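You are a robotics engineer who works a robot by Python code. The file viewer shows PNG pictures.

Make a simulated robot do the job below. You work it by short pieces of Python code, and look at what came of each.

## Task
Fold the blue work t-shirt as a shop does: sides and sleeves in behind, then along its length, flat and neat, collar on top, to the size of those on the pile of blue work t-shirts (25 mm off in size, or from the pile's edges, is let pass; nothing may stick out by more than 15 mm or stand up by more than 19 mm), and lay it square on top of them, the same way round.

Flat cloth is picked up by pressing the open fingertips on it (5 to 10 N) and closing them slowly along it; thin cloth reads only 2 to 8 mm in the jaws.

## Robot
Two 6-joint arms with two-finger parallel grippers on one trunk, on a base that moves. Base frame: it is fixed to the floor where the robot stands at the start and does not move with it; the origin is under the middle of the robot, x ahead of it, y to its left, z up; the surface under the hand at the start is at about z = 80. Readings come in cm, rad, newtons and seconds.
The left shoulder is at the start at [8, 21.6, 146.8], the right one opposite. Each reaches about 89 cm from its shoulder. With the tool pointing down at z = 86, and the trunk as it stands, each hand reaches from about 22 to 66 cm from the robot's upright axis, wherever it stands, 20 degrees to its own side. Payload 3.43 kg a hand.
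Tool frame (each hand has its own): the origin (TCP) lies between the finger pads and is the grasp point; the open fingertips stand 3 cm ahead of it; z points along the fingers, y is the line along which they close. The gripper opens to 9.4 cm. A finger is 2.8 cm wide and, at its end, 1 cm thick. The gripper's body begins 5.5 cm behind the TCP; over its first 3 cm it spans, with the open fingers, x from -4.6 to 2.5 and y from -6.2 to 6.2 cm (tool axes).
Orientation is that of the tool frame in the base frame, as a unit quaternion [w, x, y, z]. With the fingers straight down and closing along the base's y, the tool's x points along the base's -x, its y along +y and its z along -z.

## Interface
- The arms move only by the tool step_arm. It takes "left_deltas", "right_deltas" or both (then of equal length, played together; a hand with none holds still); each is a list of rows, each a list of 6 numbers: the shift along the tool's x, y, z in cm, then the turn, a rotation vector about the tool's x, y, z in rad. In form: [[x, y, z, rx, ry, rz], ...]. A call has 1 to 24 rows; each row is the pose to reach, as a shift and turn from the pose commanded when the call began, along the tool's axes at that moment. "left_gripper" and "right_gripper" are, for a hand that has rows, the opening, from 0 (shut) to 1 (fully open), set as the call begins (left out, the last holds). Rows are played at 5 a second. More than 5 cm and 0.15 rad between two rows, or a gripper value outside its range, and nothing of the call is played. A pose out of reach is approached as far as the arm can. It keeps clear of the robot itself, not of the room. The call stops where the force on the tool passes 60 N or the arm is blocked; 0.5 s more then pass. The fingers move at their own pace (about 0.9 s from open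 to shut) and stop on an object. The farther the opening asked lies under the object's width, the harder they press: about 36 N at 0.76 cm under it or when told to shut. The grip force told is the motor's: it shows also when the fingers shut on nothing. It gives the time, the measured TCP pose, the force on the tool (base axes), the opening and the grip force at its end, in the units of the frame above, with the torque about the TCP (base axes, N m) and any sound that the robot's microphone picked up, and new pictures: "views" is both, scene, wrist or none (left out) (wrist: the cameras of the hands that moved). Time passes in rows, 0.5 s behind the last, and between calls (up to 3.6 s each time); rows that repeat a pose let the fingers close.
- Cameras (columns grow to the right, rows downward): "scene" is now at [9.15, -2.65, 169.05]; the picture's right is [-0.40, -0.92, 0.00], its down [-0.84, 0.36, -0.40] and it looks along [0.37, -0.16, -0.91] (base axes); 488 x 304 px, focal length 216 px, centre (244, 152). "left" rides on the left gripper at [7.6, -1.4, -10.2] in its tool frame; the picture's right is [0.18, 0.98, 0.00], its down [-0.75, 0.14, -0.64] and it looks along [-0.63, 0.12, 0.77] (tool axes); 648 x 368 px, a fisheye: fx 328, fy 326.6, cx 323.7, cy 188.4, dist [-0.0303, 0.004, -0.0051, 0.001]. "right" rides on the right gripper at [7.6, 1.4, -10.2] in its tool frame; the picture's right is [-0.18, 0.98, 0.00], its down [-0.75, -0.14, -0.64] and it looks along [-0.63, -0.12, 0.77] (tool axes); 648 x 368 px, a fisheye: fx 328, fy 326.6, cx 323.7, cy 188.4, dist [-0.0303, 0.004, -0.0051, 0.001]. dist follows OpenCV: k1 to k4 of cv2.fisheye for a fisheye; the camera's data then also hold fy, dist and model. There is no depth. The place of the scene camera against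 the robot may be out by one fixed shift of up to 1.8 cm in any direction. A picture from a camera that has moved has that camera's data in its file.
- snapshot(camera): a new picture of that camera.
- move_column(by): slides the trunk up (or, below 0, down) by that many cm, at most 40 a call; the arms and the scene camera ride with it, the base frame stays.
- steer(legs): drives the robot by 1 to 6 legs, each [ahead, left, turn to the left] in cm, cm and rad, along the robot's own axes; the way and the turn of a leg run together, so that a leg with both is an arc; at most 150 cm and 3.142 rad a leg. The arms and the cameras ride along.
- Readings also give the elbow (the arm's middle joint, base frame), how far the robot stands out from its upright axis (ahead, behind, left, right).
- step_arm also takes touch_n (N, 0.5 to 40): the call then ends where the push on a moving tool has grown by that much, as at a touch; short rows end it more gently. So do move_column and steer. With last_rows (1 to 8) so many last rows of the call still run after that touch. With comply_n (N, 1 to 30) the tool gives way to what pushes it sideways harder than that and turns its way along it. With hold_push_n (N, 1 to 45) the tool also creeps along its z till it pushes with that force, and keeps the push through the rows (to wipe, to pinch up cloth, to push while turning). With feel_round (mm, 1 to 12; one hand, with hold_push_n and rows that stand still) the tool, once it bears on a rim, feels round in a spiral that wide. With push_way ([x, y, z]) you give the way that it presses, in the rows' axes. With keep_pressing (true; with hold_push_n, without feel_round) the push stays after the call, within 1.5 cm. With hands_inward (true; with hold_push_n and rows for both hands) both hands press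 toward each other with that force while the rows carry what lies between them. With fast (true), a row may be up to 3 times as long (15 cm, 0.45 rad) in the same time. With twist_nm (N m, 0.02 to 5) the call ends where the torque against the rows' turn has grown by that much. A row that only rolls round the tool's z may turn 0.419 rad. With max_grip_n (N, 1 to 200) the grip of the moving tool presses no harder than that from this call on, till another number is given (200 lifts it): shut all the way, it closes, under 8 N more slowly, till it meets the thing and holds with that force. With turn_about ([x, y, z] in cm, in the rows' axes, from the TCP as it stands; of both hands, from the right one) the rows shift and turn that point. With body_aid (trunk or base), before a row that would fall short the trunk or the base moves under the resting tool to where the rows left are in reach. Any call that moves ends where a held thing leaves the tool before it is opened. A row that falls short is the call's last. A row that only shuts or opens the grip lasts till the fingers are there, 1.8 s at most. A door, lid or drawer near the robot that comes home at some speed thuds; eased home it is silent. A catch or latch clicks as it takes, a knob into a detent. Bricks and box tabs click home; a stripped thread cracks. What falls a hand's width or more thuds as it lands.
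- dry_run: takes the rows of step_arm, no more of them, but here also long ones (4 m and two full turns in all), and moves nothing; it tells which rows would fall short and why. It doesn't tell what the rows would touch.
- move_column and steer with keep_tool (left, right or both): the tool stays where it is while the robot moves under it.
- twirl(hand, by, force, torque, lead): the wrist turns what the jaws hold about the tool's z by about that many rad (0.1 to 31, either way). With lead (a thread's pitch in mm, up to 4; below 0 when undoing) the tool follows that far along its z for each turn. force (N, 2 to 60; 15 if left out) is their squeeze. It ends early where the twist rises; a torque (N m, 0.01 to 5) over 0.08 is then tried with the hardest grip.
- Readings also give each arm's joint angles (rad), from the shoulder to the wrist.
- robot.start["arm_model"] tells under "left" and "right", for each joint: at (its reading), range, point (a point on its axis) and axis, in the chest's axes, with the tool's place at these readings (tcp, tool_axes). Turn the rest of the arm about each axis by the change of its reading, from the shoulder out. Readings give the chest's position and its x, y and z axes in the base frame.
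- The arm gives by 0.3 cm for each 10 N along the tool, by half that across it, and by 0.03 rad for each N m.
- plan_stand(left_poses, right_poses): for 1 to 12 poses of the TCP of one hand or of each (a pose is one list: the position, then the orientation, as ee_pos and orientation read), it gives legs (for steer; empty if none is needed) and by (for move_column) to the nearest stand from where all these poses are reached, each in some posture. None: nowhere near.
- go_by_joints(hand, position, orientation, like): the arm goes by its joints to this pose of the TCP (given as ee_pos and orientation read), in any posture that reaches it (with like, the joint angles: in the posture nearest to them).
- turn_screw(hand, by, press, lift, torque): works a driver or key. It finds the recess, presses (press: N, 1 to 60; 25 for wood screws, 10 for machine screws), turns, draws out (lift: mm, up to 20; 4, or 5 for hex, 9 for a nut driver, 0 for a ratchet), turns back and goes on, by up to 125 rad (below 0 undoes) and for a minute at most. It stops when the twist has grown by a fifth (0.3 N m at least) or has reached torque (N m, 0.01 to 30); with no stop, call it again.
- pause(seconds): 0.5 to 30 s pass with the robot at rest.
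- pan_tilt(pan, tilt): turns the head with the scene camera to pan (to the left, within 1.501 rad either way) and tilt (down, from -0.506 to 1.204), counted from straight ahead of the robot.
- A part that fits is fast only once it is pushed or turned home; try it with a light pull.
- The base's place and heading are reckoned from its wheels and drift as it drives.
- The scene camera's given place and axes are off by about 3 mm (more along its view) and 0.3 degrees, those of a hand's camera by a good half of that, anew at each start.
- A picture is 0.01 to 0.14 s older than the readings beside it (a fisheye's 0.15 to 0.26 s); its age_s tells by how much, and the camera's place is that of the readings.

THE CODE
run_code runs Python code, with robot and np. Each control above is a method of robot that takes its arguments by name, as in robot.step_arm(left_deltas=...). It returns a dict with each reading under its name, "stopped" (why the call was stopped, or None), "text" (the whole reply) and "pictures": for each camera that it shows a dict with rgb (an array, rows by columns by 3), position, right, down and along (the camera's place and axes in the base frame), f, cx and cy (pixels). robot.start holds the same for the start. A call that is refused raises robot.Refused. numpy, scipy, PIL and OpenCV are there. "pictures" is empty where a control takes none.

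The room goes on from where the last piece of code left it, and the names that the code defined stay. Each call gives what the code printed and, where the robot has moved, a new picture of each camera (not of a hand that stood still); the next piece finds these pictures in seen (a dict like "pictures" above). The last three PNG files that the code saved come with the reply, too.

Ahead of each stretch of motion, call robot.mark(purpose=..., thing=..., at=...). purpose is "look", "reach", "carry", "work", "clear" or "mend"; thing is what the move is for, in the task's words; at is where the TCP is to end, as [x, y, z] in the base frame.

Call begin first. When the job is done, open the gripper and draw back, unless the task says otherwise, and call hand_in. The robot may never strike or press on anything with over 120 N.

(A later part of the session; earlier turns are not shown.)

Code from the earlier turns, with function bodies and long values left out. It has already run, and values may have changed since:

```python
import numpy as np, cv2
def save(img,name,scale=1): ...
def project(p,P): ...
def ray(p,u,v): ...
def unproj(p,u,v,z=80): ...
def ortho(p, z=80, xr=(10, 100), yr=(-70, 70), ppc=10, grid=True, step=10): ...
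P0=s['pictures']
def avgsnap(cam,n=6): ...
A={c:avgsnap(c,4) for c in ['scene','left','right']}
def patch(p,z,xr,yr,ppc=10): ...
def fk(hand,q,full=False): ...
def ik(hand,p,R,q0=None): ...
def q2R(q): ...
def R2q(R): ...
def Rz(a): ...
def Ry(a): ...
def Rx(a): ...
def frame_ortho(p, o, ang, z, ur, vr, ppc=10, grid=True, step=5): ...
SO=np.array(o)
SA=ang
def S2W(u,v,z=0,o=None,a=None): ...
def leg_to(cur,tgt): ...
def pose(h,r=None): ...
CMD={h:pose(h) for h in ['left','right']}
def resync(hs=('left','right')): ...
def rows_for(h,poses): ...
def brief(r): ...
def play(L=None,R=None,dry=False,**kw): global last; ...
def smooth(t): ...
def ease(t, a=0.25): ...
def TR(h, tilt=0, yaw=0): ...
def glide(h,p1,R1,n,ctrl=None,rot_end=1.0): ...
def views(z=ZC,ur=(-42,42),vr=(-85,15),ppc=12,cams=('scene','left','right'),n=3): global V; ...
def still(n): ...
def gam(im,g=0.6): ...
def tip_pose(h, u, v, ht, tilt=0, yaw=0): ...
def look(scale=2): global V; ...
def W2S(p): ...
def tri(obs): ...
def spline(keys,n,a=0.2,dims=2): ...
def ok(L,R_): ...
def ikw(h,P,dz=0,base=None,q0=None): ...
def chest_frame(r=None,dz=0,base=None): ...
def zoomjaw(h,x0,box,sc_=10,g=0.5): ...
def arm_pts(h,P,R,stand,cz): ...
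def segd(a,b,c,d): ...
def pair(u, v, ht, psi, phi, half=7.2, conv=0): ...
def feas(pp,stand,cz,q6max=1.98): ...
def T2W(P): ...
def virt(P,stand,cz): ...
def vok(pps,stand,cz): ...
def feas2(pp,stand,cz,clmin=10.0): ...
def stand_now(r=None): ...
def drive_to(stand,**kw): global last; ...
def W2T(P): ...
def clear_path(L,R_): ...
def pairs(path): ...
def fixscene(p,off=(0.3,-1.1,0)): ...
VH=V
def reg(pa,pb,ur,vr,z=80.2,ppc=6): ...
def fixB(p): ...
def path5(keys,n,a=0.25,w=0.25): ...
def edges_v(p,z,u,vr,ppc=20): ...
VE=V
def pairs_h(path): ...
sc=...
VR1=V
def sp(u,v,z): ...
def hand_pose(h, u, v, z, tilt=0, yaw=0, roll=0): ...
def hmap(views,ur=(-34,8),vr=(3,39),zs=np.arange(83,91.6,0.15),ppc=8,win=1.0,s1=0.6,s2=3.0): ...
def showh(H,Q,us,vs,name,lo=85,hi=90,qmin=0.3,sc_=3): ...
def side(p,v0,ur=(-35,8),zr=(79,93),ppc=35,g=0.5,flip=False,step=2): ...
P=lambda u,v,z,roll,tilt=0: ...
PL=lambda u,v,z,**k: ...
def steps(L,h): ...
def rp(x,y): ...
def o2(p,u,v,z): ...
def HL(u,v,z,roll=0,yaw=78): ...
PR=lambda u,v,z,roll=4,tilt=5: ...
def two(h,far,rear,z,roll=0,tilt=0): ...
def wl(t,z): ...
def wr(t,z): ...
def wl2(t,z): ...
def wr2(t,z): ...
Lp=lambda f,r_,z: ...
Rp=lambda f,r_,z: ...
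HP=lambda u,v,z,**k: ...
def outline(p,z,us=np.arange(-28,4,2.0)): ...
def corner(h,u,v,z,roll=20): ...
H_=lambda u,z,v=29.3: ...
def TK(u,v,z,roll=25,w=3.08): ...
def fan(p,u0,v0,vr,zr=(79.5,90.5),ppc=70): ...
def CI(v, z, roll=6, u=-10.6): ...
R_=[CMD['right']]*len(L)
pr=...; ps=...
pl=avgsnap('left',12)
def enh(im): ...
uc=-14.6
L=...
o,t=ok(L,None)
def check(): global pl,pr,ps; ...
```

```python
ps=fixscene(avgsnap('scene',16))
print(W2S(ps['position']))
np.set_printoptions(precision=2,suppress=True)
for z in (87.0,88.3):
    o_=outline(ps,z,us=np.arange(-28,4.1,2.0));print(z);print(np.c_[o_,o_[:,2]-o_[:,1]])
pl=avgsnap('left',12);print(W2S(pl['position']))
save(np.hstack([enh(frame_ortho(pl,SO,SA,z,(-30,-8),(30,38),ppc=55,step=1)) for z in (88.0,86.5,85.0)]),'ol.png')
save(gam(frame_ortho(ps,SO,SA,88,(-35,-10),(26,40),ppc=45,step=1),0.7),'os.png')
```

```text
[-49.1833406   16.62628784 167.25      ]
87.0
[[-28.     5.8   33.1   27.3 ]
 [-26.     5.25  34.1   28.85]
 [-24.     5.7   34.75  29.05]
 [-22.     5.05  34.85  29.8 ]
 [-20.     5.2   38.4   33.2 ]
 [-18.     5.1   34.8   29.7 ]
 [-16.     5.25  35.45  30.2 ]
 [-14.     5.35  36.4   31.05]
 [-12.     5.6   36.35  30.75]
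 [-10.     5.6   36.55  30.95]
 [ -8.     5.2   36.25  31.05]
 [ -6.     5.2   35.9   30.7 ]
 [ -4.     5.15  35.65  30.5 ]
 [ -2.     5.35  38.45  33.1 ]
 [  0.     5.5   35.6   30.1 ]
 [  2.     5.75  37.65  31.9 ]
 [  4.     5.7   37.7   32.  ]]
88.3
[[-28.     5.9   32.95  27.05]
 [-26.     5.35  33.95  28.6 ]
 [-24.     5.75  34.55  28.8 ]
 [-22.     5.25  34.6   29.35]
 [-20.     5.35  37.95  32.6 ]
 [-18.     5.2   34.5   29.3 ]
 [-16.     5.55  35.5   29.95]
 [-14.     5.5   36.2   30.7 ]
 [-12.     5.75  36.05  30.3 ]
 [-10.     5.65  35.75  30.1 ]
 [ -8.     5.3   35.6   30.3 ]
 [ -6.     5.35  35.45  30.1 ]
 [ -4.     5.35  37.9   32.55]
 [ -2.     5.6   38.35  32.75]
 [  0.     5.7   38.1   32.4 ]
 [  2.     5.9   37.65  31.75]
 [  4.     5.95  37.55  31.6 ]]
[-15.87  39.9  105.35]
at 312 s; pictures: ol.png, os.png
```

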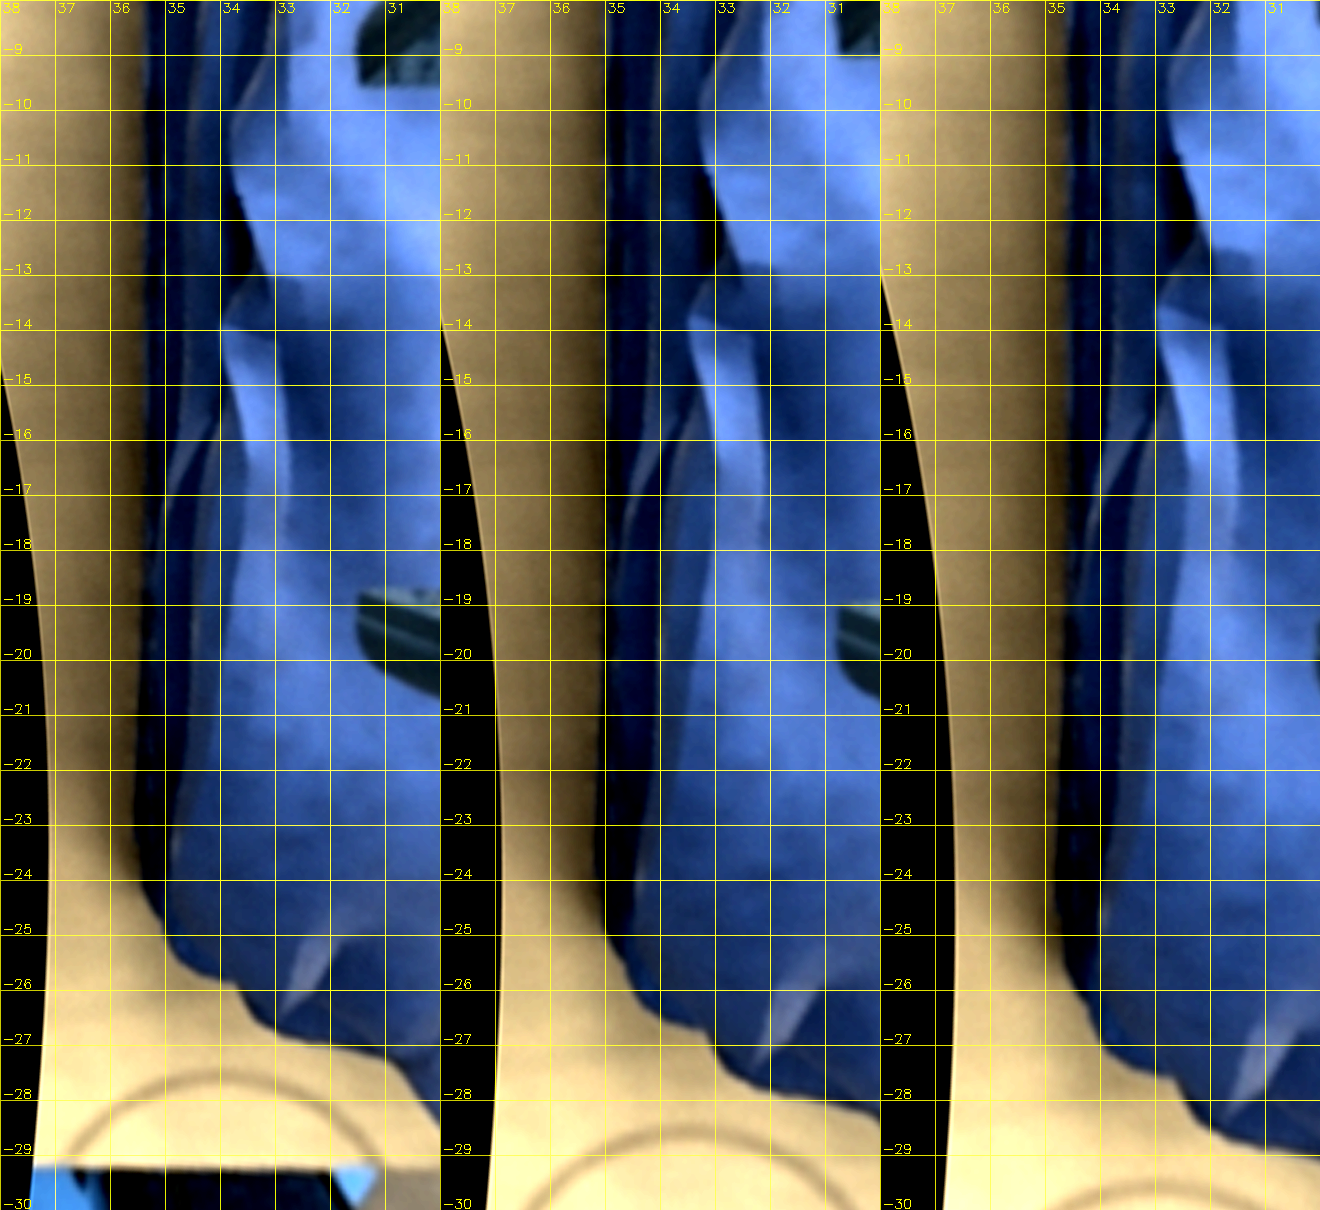

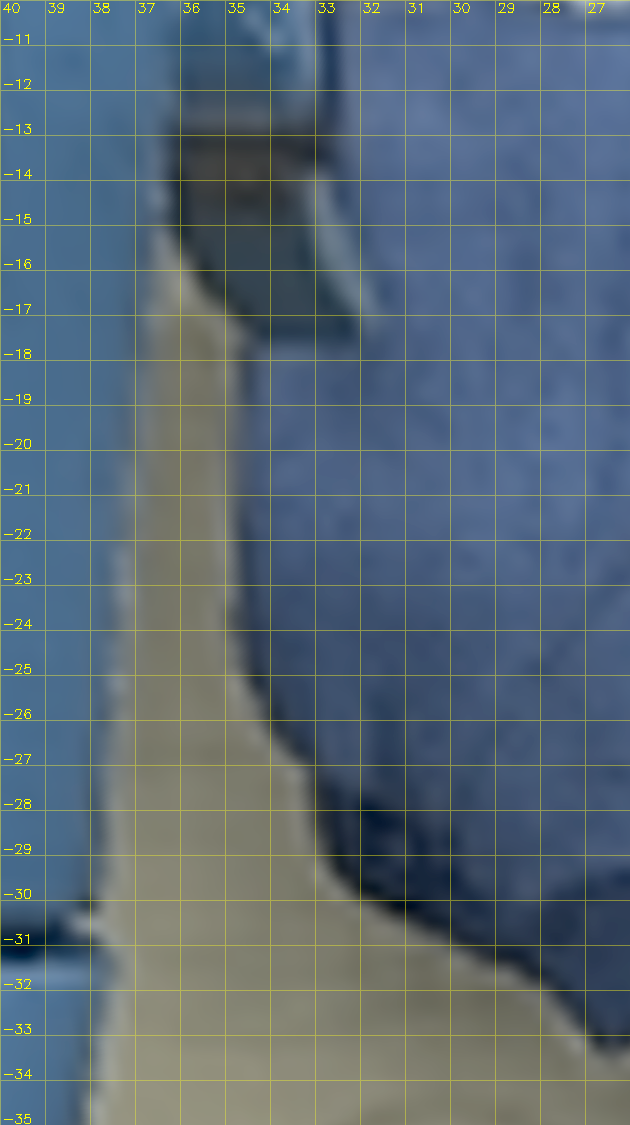

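```python
pL,RL=HP(-17,40,104)
L=glide('left',pL,RL,9,ctrl=HP(-15,33.5,100)[0])
pR,RR=hand_pose('right',-21,-8,99,roll=40)
R_=glide('right',pR,RR,9)
o,t=ok(L,R_);print(o,steps(L,'left'),steps(R_,'right'))
if o:
    robot.mark(purpose='clear',thing='blue work t-shirt',at=list(map(float,pL)))
    r=play(L,R_,left_gripper=1.0,right_gripper=1.0)
    ps=fixscene(avgsnap('scene',16)); save(gam(frame_ortho(ps,SO,SA,87.5,(-35,8),(0,42),ppc=24,step=2),0.7),'os.png')
    o_=outline(ps,87.5,us=np.arange(-28,4.1,2.0));print(np.c_[o_,o_[:,2]-o_[:,1]])
    pr=avgsnap('right',6); save(cv2.resize(gam(pr['rgb'],0.7)[::-1,::-1],None,fx=2.2,fy=2.2,interpolation=cv2.INTER_CUBIC),'r.png')
    pl=avgsnap('left',6); save(cv2.resize(gam(pl['rgb'],0.7),None,fx=2.2,fy=2.2,interpolation=cv2.INTER_CUBIC),'l.png')
else: print(t)
```

```text
False (np.float64(2.15), np.float64(0.0)) (np.float64(2.07), np.float64(0.026))
left hand would fall short: row 4, 5, 6, 7, 8, 9 (row 4: joint 5 at its end (1 is at the shoulder); short by 2.3 cm and 0.0 rad; no clear posture reaches the last pose from here; it does with the base -20.0 cm ahead and 0.0 to the left; it does with the tool turned by [0.314, -0.419, 0.0] rad about the base axes; with body_aid the robot looks for a place from which the rows are in reach)
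right hand would fall short: row 5, 6, 7, 8, 9 (row 5: joint 5 at its end (1 is at the shoulder); short by 1.4 cm and 0.017 rad; no clear posture reaches the last pose from here; it does with the base -20.0 cm ahead and 0.0 to the left; it does with the tool turned by [-0.035, -0.192, -0.175] rad about the base axes; with body_aid the robot looks for a place from which the rows are in reach)
at 312 s; pictures: scene
```

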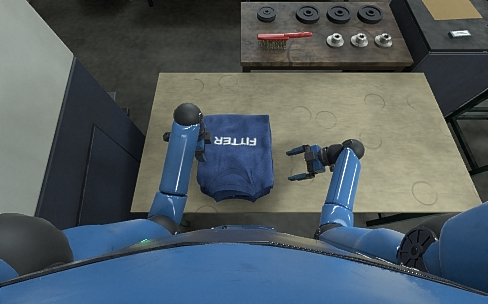

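```python
found=False
for tl in (20,28,35):
    pL,RL=HP(-15,40,104,tilt=tl)
    L=glide('left',pL,RL,9,ctrl=HP(-14,34,99,tilt=tl/2)[0])
    pR,RR=hand_pose('right',-19,-9,98,roll=40,tilt=tl)
    R_=glide('right',pR,RR,9)
    o,t=ok(L,R_);print(tl,o,steps(L,'left'),steps(R_,'right'))
    if o: found=True;break
    print(t)
if found:
    print([np.round(W2S(p+3*R[:,2]),1) for p,R in L]);print([np.round(W2S(p+3*R[:,2]),1) for p,R in R_])
    robot.mark(purpose='clear',thing='blue work t-shirt',at=list(map(float,pL)))
    r=play(L,R_,left_gripper=1.0,right_gripper=1.0)
    ps=fixscene(avgsnap('scene',16)); save(gam(frame_ortho(ps,SO,SA,87.5,(-35,8),(0,42),ppc=24,step=2),0.7),'os.png')
    o_=outline(ps,87.5,us=np.arange(-28,4.1,2.0));print(np.c_[o_,o_[:,2]-o_[:,1]])
    pr=avgsnap('right',6); save(cv2.resize(gam(pr['rgb'],0.7)[::-1,::-1],None,fx=2.2,fy=2.2,interpolation=cv2.INTER_CUBIC),'r.png')
    pl=avgsnap('left',6); save(cv2.resize(gam(pl['rgb'],0.7),None,fx=2.2,fy=2.2,interpolation=cv2.INTER_CUBIC),'l.png')
```

```text
20 True (np.float64(2.16), np.float64(0.052)) (np.float64(1.99), np.float64(0.058))
[array([-14.6,  32.5,  92.8]), array([-14.5,  32.9,  94.1]), array([-14.4,  33.6,  95.9]), array([-14.4,  34.6,  97.7]), array([-14.4,  35.7,  99.4]), array([-14.6,  37. , 101.1]), array([-14.8,  38.5, 102.6]), array([-14.9,  39.6, 103.7]), array([-15.,  40., 104.])]
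[array([-19. ,  -0.8,  87.8]), array([-19. ,  -1.6,  88.9]), array([-19. ,  -2.8,  90.4]), array([-19. ,  -4.1,  91.9]), array([-19. ,  -5.3,  93.5]), array([-19. ,  -6.6,  95. ]), array([-19. ,  -7.9,  96.6]), array([-19. ,  -8.7,  97.6]), array([-19.,  -9.,  98.])]
t 314.8 stopped None
  left uvz [-15.97  40.   106.53] F [-0.3 -0.6  0.4] w 9.38 g 0.1 q [0.033, -0.07, 0.0, 2.325, 0.017, -1.906, -1.593]
  right uvz [-20.22 -10.91  99.94] F [-0.5 -1.7 -0.1] w 9.4 g 0.0 q [0.677, -0.112, 0.0, 1.995, 0.808, -1.908, -1.848]
  chest [14.81, 39.4, 144.97]
[[-28.     5.8   33.25  27.45]
 [-26.     5.25  34.2   28.95]
 [-24.     5.6   34.9   29.3 ]
 [-22.     5.1   34.9   29.8 ]
 [-20.     5.25  35.05  29.8 ]
 [-18.     5.15  34.85  29.7 ]
 [-16.     5.4   34.55  29.15]
 [-14.     5.4   34.25  28.85]
 [-12.     5.6   34.3   28.7 ]
 [-10.     5.7   34.4   28.7 ]
 [ -8.     5.3   34.2   28.9 ]
 [ -6.     5.25  34.25  29.  ]
 [ -4.     5.25  34.1   28.85]
 [ -2.     5.5   34.15  28.65]
 [  0.     5.55  34.25  28.7 ]
 [  2.     5.85  34.05  28.2 ]
 [  4.     5.75  34.15  28.4 ]]
at 315 s; pictures: scene, right, left, os.png, r.png, l.png
```

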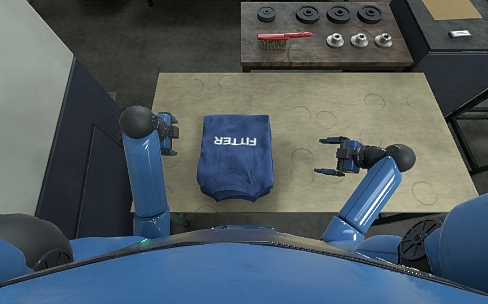

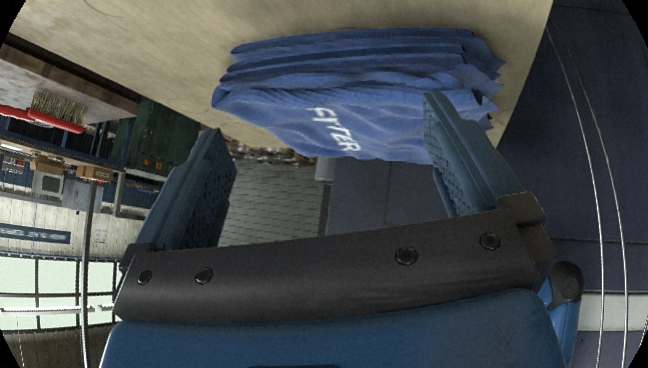

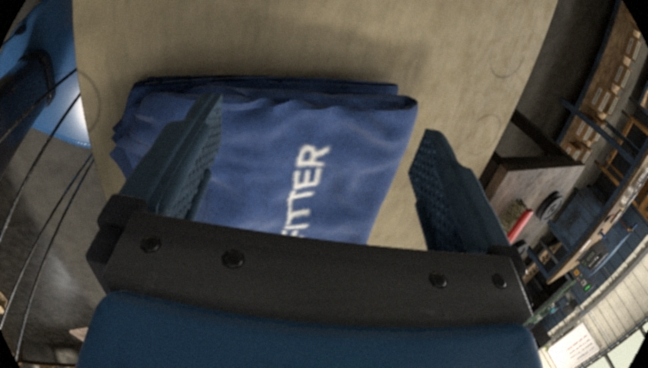

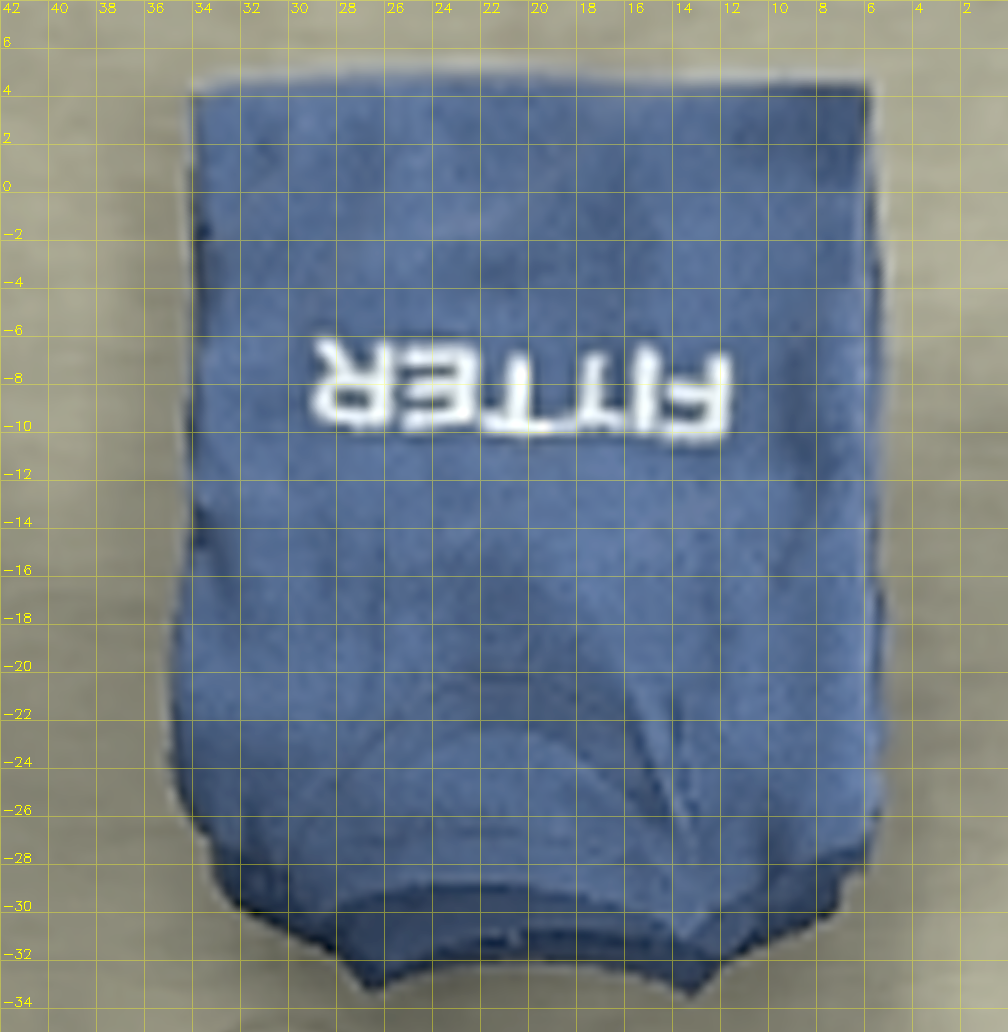

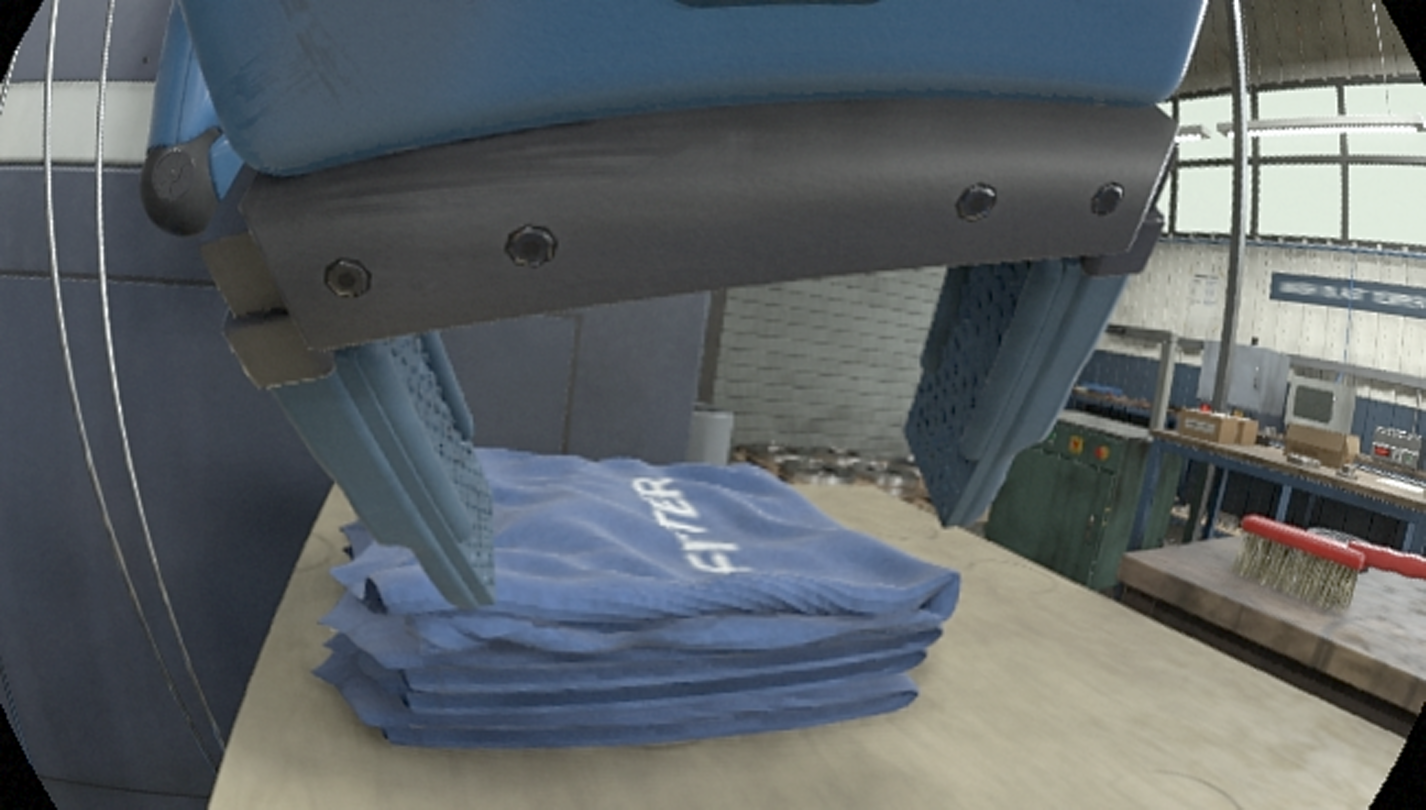

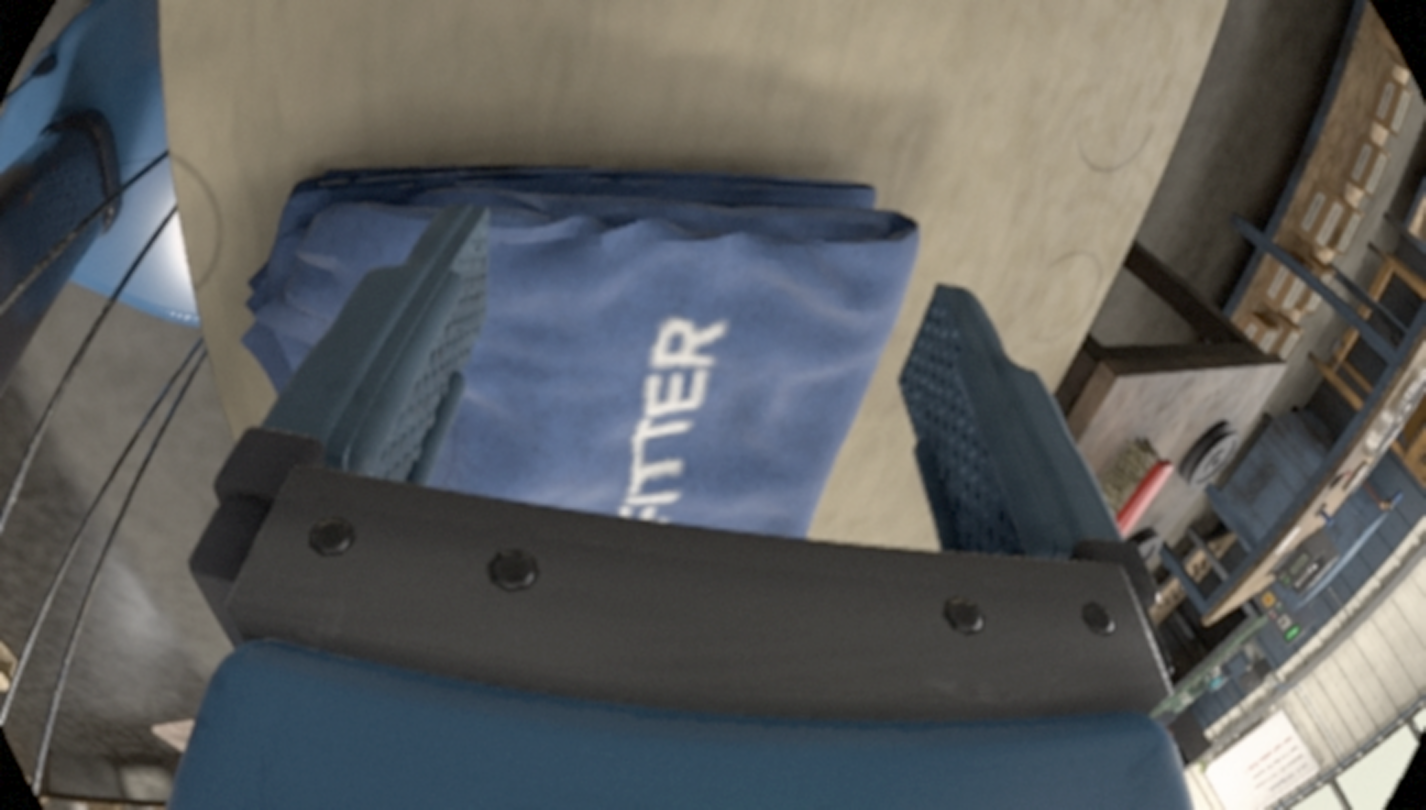

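```python
g=dict(globals())
for k,v_ in g.items():
    try:
        if isinstance(v_,dict) and 'rgb' in v_: print(k,v_['rgb'].shape,np.round(W2S(np.array(v_['position'])),1))
        elif isinstance(v_,dict) and 'pictures' in v_: print(k,'res',list(v_['pictures'].keys()))
        elif isinstance(v_,dict) and any(isinstance(x,dict) and 'rgb' in x for x in v_.values()): print(k,'dict',list(v_.keys()))
        elif isinstance(v_,list) and len(v_) and isinstance(v_[0],dict) and 'rgb' in v_[0]: print(k,'list',len(v_))
    except Exception as e: print(k,e)
import glob;print(sorted(glob.glob('*.p*')+glob.glob('*.npz')))
```

```text
seen dict ['scene', 'right', 'left']
p (368, 648, 3) [-16.4  50.6 102.8]
P0 dict ['scene', 'right', 'left']
A dict ['scene', 'left', 'right']
q (304, 488, 3) [-57.6 -25.7 169. ]
r res []
last res []
B (304, 488, 3) [-49.7 -33.3 169.1]
V dict ['left', 'right']
V2 dict ['left', 'right']
sc (304, 488, 3) [-49.2  16.6 162.3]
V1 dict ['left', 'right']
VH dict ['scene', 'left', 'right']
VE dict ['scene', 'left', 'right']
VR1 dict ['scene', 'left', 'right']
VR2 dict ['scene', 'left', 'right']
VR3 dict ['scene', 'left', 'right']
VS (368, 648, 3) [-20.6 -15.5  89.9]
ps (304, 488, 3) [-49.2  16.6 167.2]
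pl (368, 648, 3) [-20.7  47.6 115.5]
pr (368, 648, 3) [-25.1 -22.6 102. ]
psA (304, 488, 3) [-49.2  16.6 167.3]
psB (304, 488, 3) [-49.2  16.6 167.2]
pa (368, 648, 3) [-11.9  38.7 104.9]
pb (368, 648, 3) [-11.9  37.7 100.4]
prA (368, 648, 3) [-29.    8.5 107.7]
plB (368, 648, 3) [-23.2  29.  107.7]
ps1 (304, 488, 3) [-49.2  16.6 167.2]
pl1 (368, 648, 3) [-11.6  46.6  95.5]
pr1 (368, 648, 3) [-19.2  -6.6  95.6]
plC (368, 648, 3) [-33.   28.  105.7]
['a.png', 'b.png', 'c.png', 'd.png', 'edges.png', 'fanL.png', 'fanR.png', 'h.png', 'h1.png', 'l.png', 'lc.png', 'lcrop.png', 'left.png', 'o_left.png', 'o_right.png', 'o_scene.png', 'ol.png', 'or.png', 'os.png', 'r.png', 'rcrop.png', 'right.png', 'rightA.png', 's.png', 'scene.png', 'side.png', 'sideL.png', 'sideR.png', 'start.png', 'v_left.png', 'v_right.png', 'v_scene.png']
at 315 s; pictures: none, as the robot has not moved
```

```python
ims=[]
for nm,p_ in (('P0',P0['scene']),('A',A['scene']),('sc',sc),('VH',VH['scene']),('VE',VE['scene']),('VR1',VR1['scene'])):
    print(nm,np.round(W2S(np.array(p_['position'])),1))
    im=gam(frame_ortho(p_,SO,SA,85.3,(-36,8),(0,42),ppc=12,step=4),0.7);cv2.putText(im,nm,(200,520),0,0.8,(255,0,0),2);ims.append(im)
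save(np.vstack([np.hstack(ims[:3]),np.hstack(ims[3:])]),'a.png')
```

```text
P0 [-58.1 -24.6 169. ]
A [-58.1 -24.6 169. ]
sc [-49.2  16.6 162.3]
VH [-55.  -50.  172.7]
VE [-49.8  17.7 162.3]
VR1 [-49.5  17.7 162.3]
at 315 s; pictures: a.png
```

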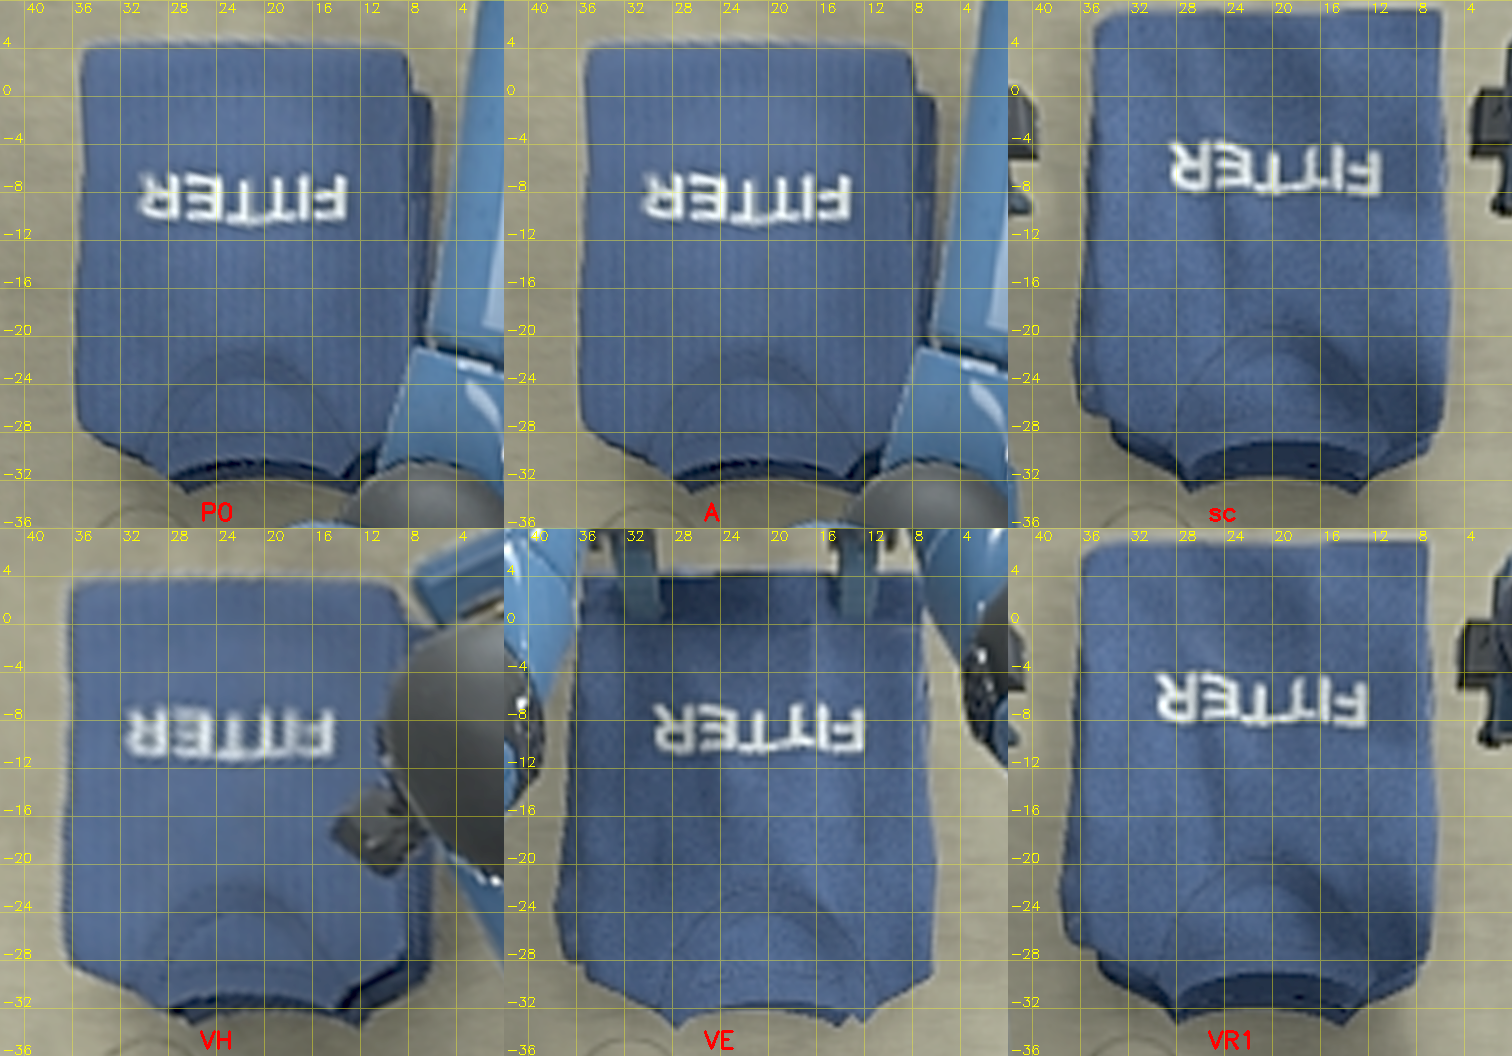

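```python
pA=A['scene']
save(gam(frame_ortho(pA,SO,SA,85.8,(-34,6),(2,40),ppc=28,step=2),0.7),'a.png')
def prof(p,z,u0,u1):
    vs=np.arange(2,40,0.05);acc=0
    us=np.arange(u0,u1,0.25)
    for u in us:
        P=np.array([S2W(u,v,z) for v in vs]);x,y=project(p,P)
        acc=acc+cv2.remap(p['rgb'].astype(np.float32),x.astype(np.float32)[None],y.astype(np.float32)[None],cv2.INTER_LINEAR)[0]
    return vs,acc/len(us)
def cross(vs,c,lo,hi,a,b):
    m=(vs>=lo)&(vs<=hi);vv=vs[m];cc=c[m];th=(a+b)/2;i=np.where(np.diff(np.sign(cc-th))!=0)[0];return vv[i]
for u0,u1 in ((1,3),(-6,-2),(-14,-11),(-19,-15),(-25,-22)):
    vs,c=prof(pA,85.8,u0,u1)
    at=lambda v,ch:c[np.argmin(abs(vs-v)),ch]
    l=cross(vs,c[:,0],33,37.5,at(33,0),at(37.5,0))
    print(u0,u1,'left',l,'right blue',np.round([at(v,2) for v in np.arange(5,9.6,0.25)]))
print(np.arange(5,9.6,0.25))
for u0,u1 in ((-23,-18),(-8,-4)):
    vs,c=prof(ps,87.8,u0,u1);at=lambda v,ch:c[np.argmin(abs(vs-v)),ch]
    print('packet',cross(vs,c[:,0],32.5,37.5,at(33,0),at(37.5,0)),cross(vs,c[:,0],2.5,7,at(7,0),at(2.5,0)))
```

```text
1 3 left [34.95] right blue [ 94.  94.  94.  94.  93.  92.  92.  93.  99. 103.  92.  78.  72.  82.
  94.  95.  96.  96.  96.]
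-6 -2 left [34.75] right blue [79. 85. 84. 69. 59. 56. 60. 62. 62. 67. 80. 85. 85. 89. 94. 98. 98. 97.
 97.]
-14 -11 left [35.05] right blue [110. 100.  76.  72.  73.  63.  62.  70.  74.  78.  88.  90.  89.  95.
  98.  97.  97.  97.  97.]
-19 -15 left [35.4] right blue [121. 122. 116. 108.  94.  61.  59.  60.  61.  73.  88.  94.  98.  99.
  98.  96.  96.  96.  94.]
-25 -22 left [35.45] right blue [141. 141. 140. 140. 139. 138. 136. 134. 132. 131. 128. 127. 121. 113.
 104.  93.  94.  94.  94.]
[5.   5.25 5.5  5.75 6.   6.25 6.5  6.75 7.   7.25 7.5  7.75 8.   8.25
 8.5  8.75 9.   9.25 9.5 ]
packet [34.85] [5.15]
packet [34.1] [5.2]
at 315 s; pictures: a.png
```

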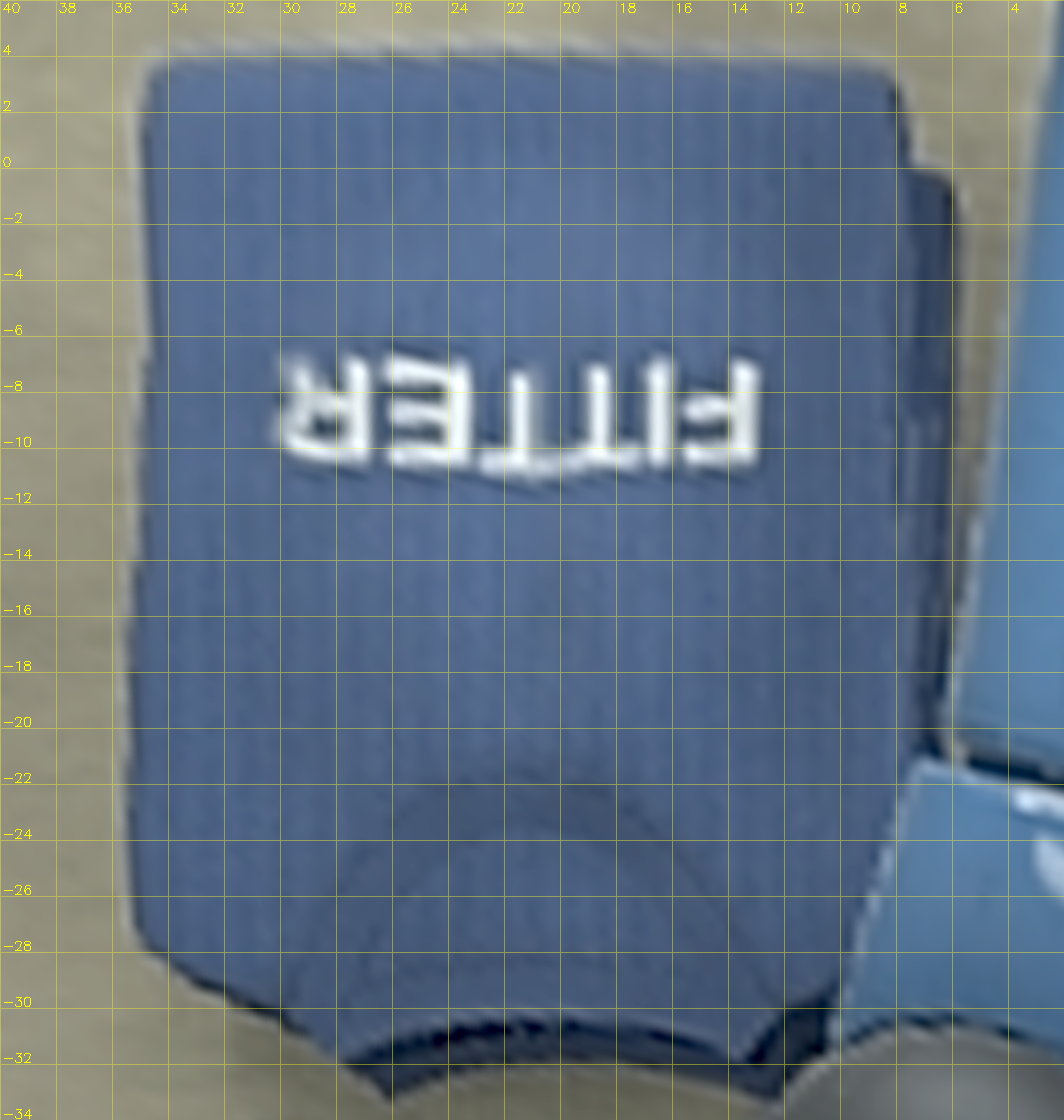

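Request:
hand_in()

```text
Handed in.
```

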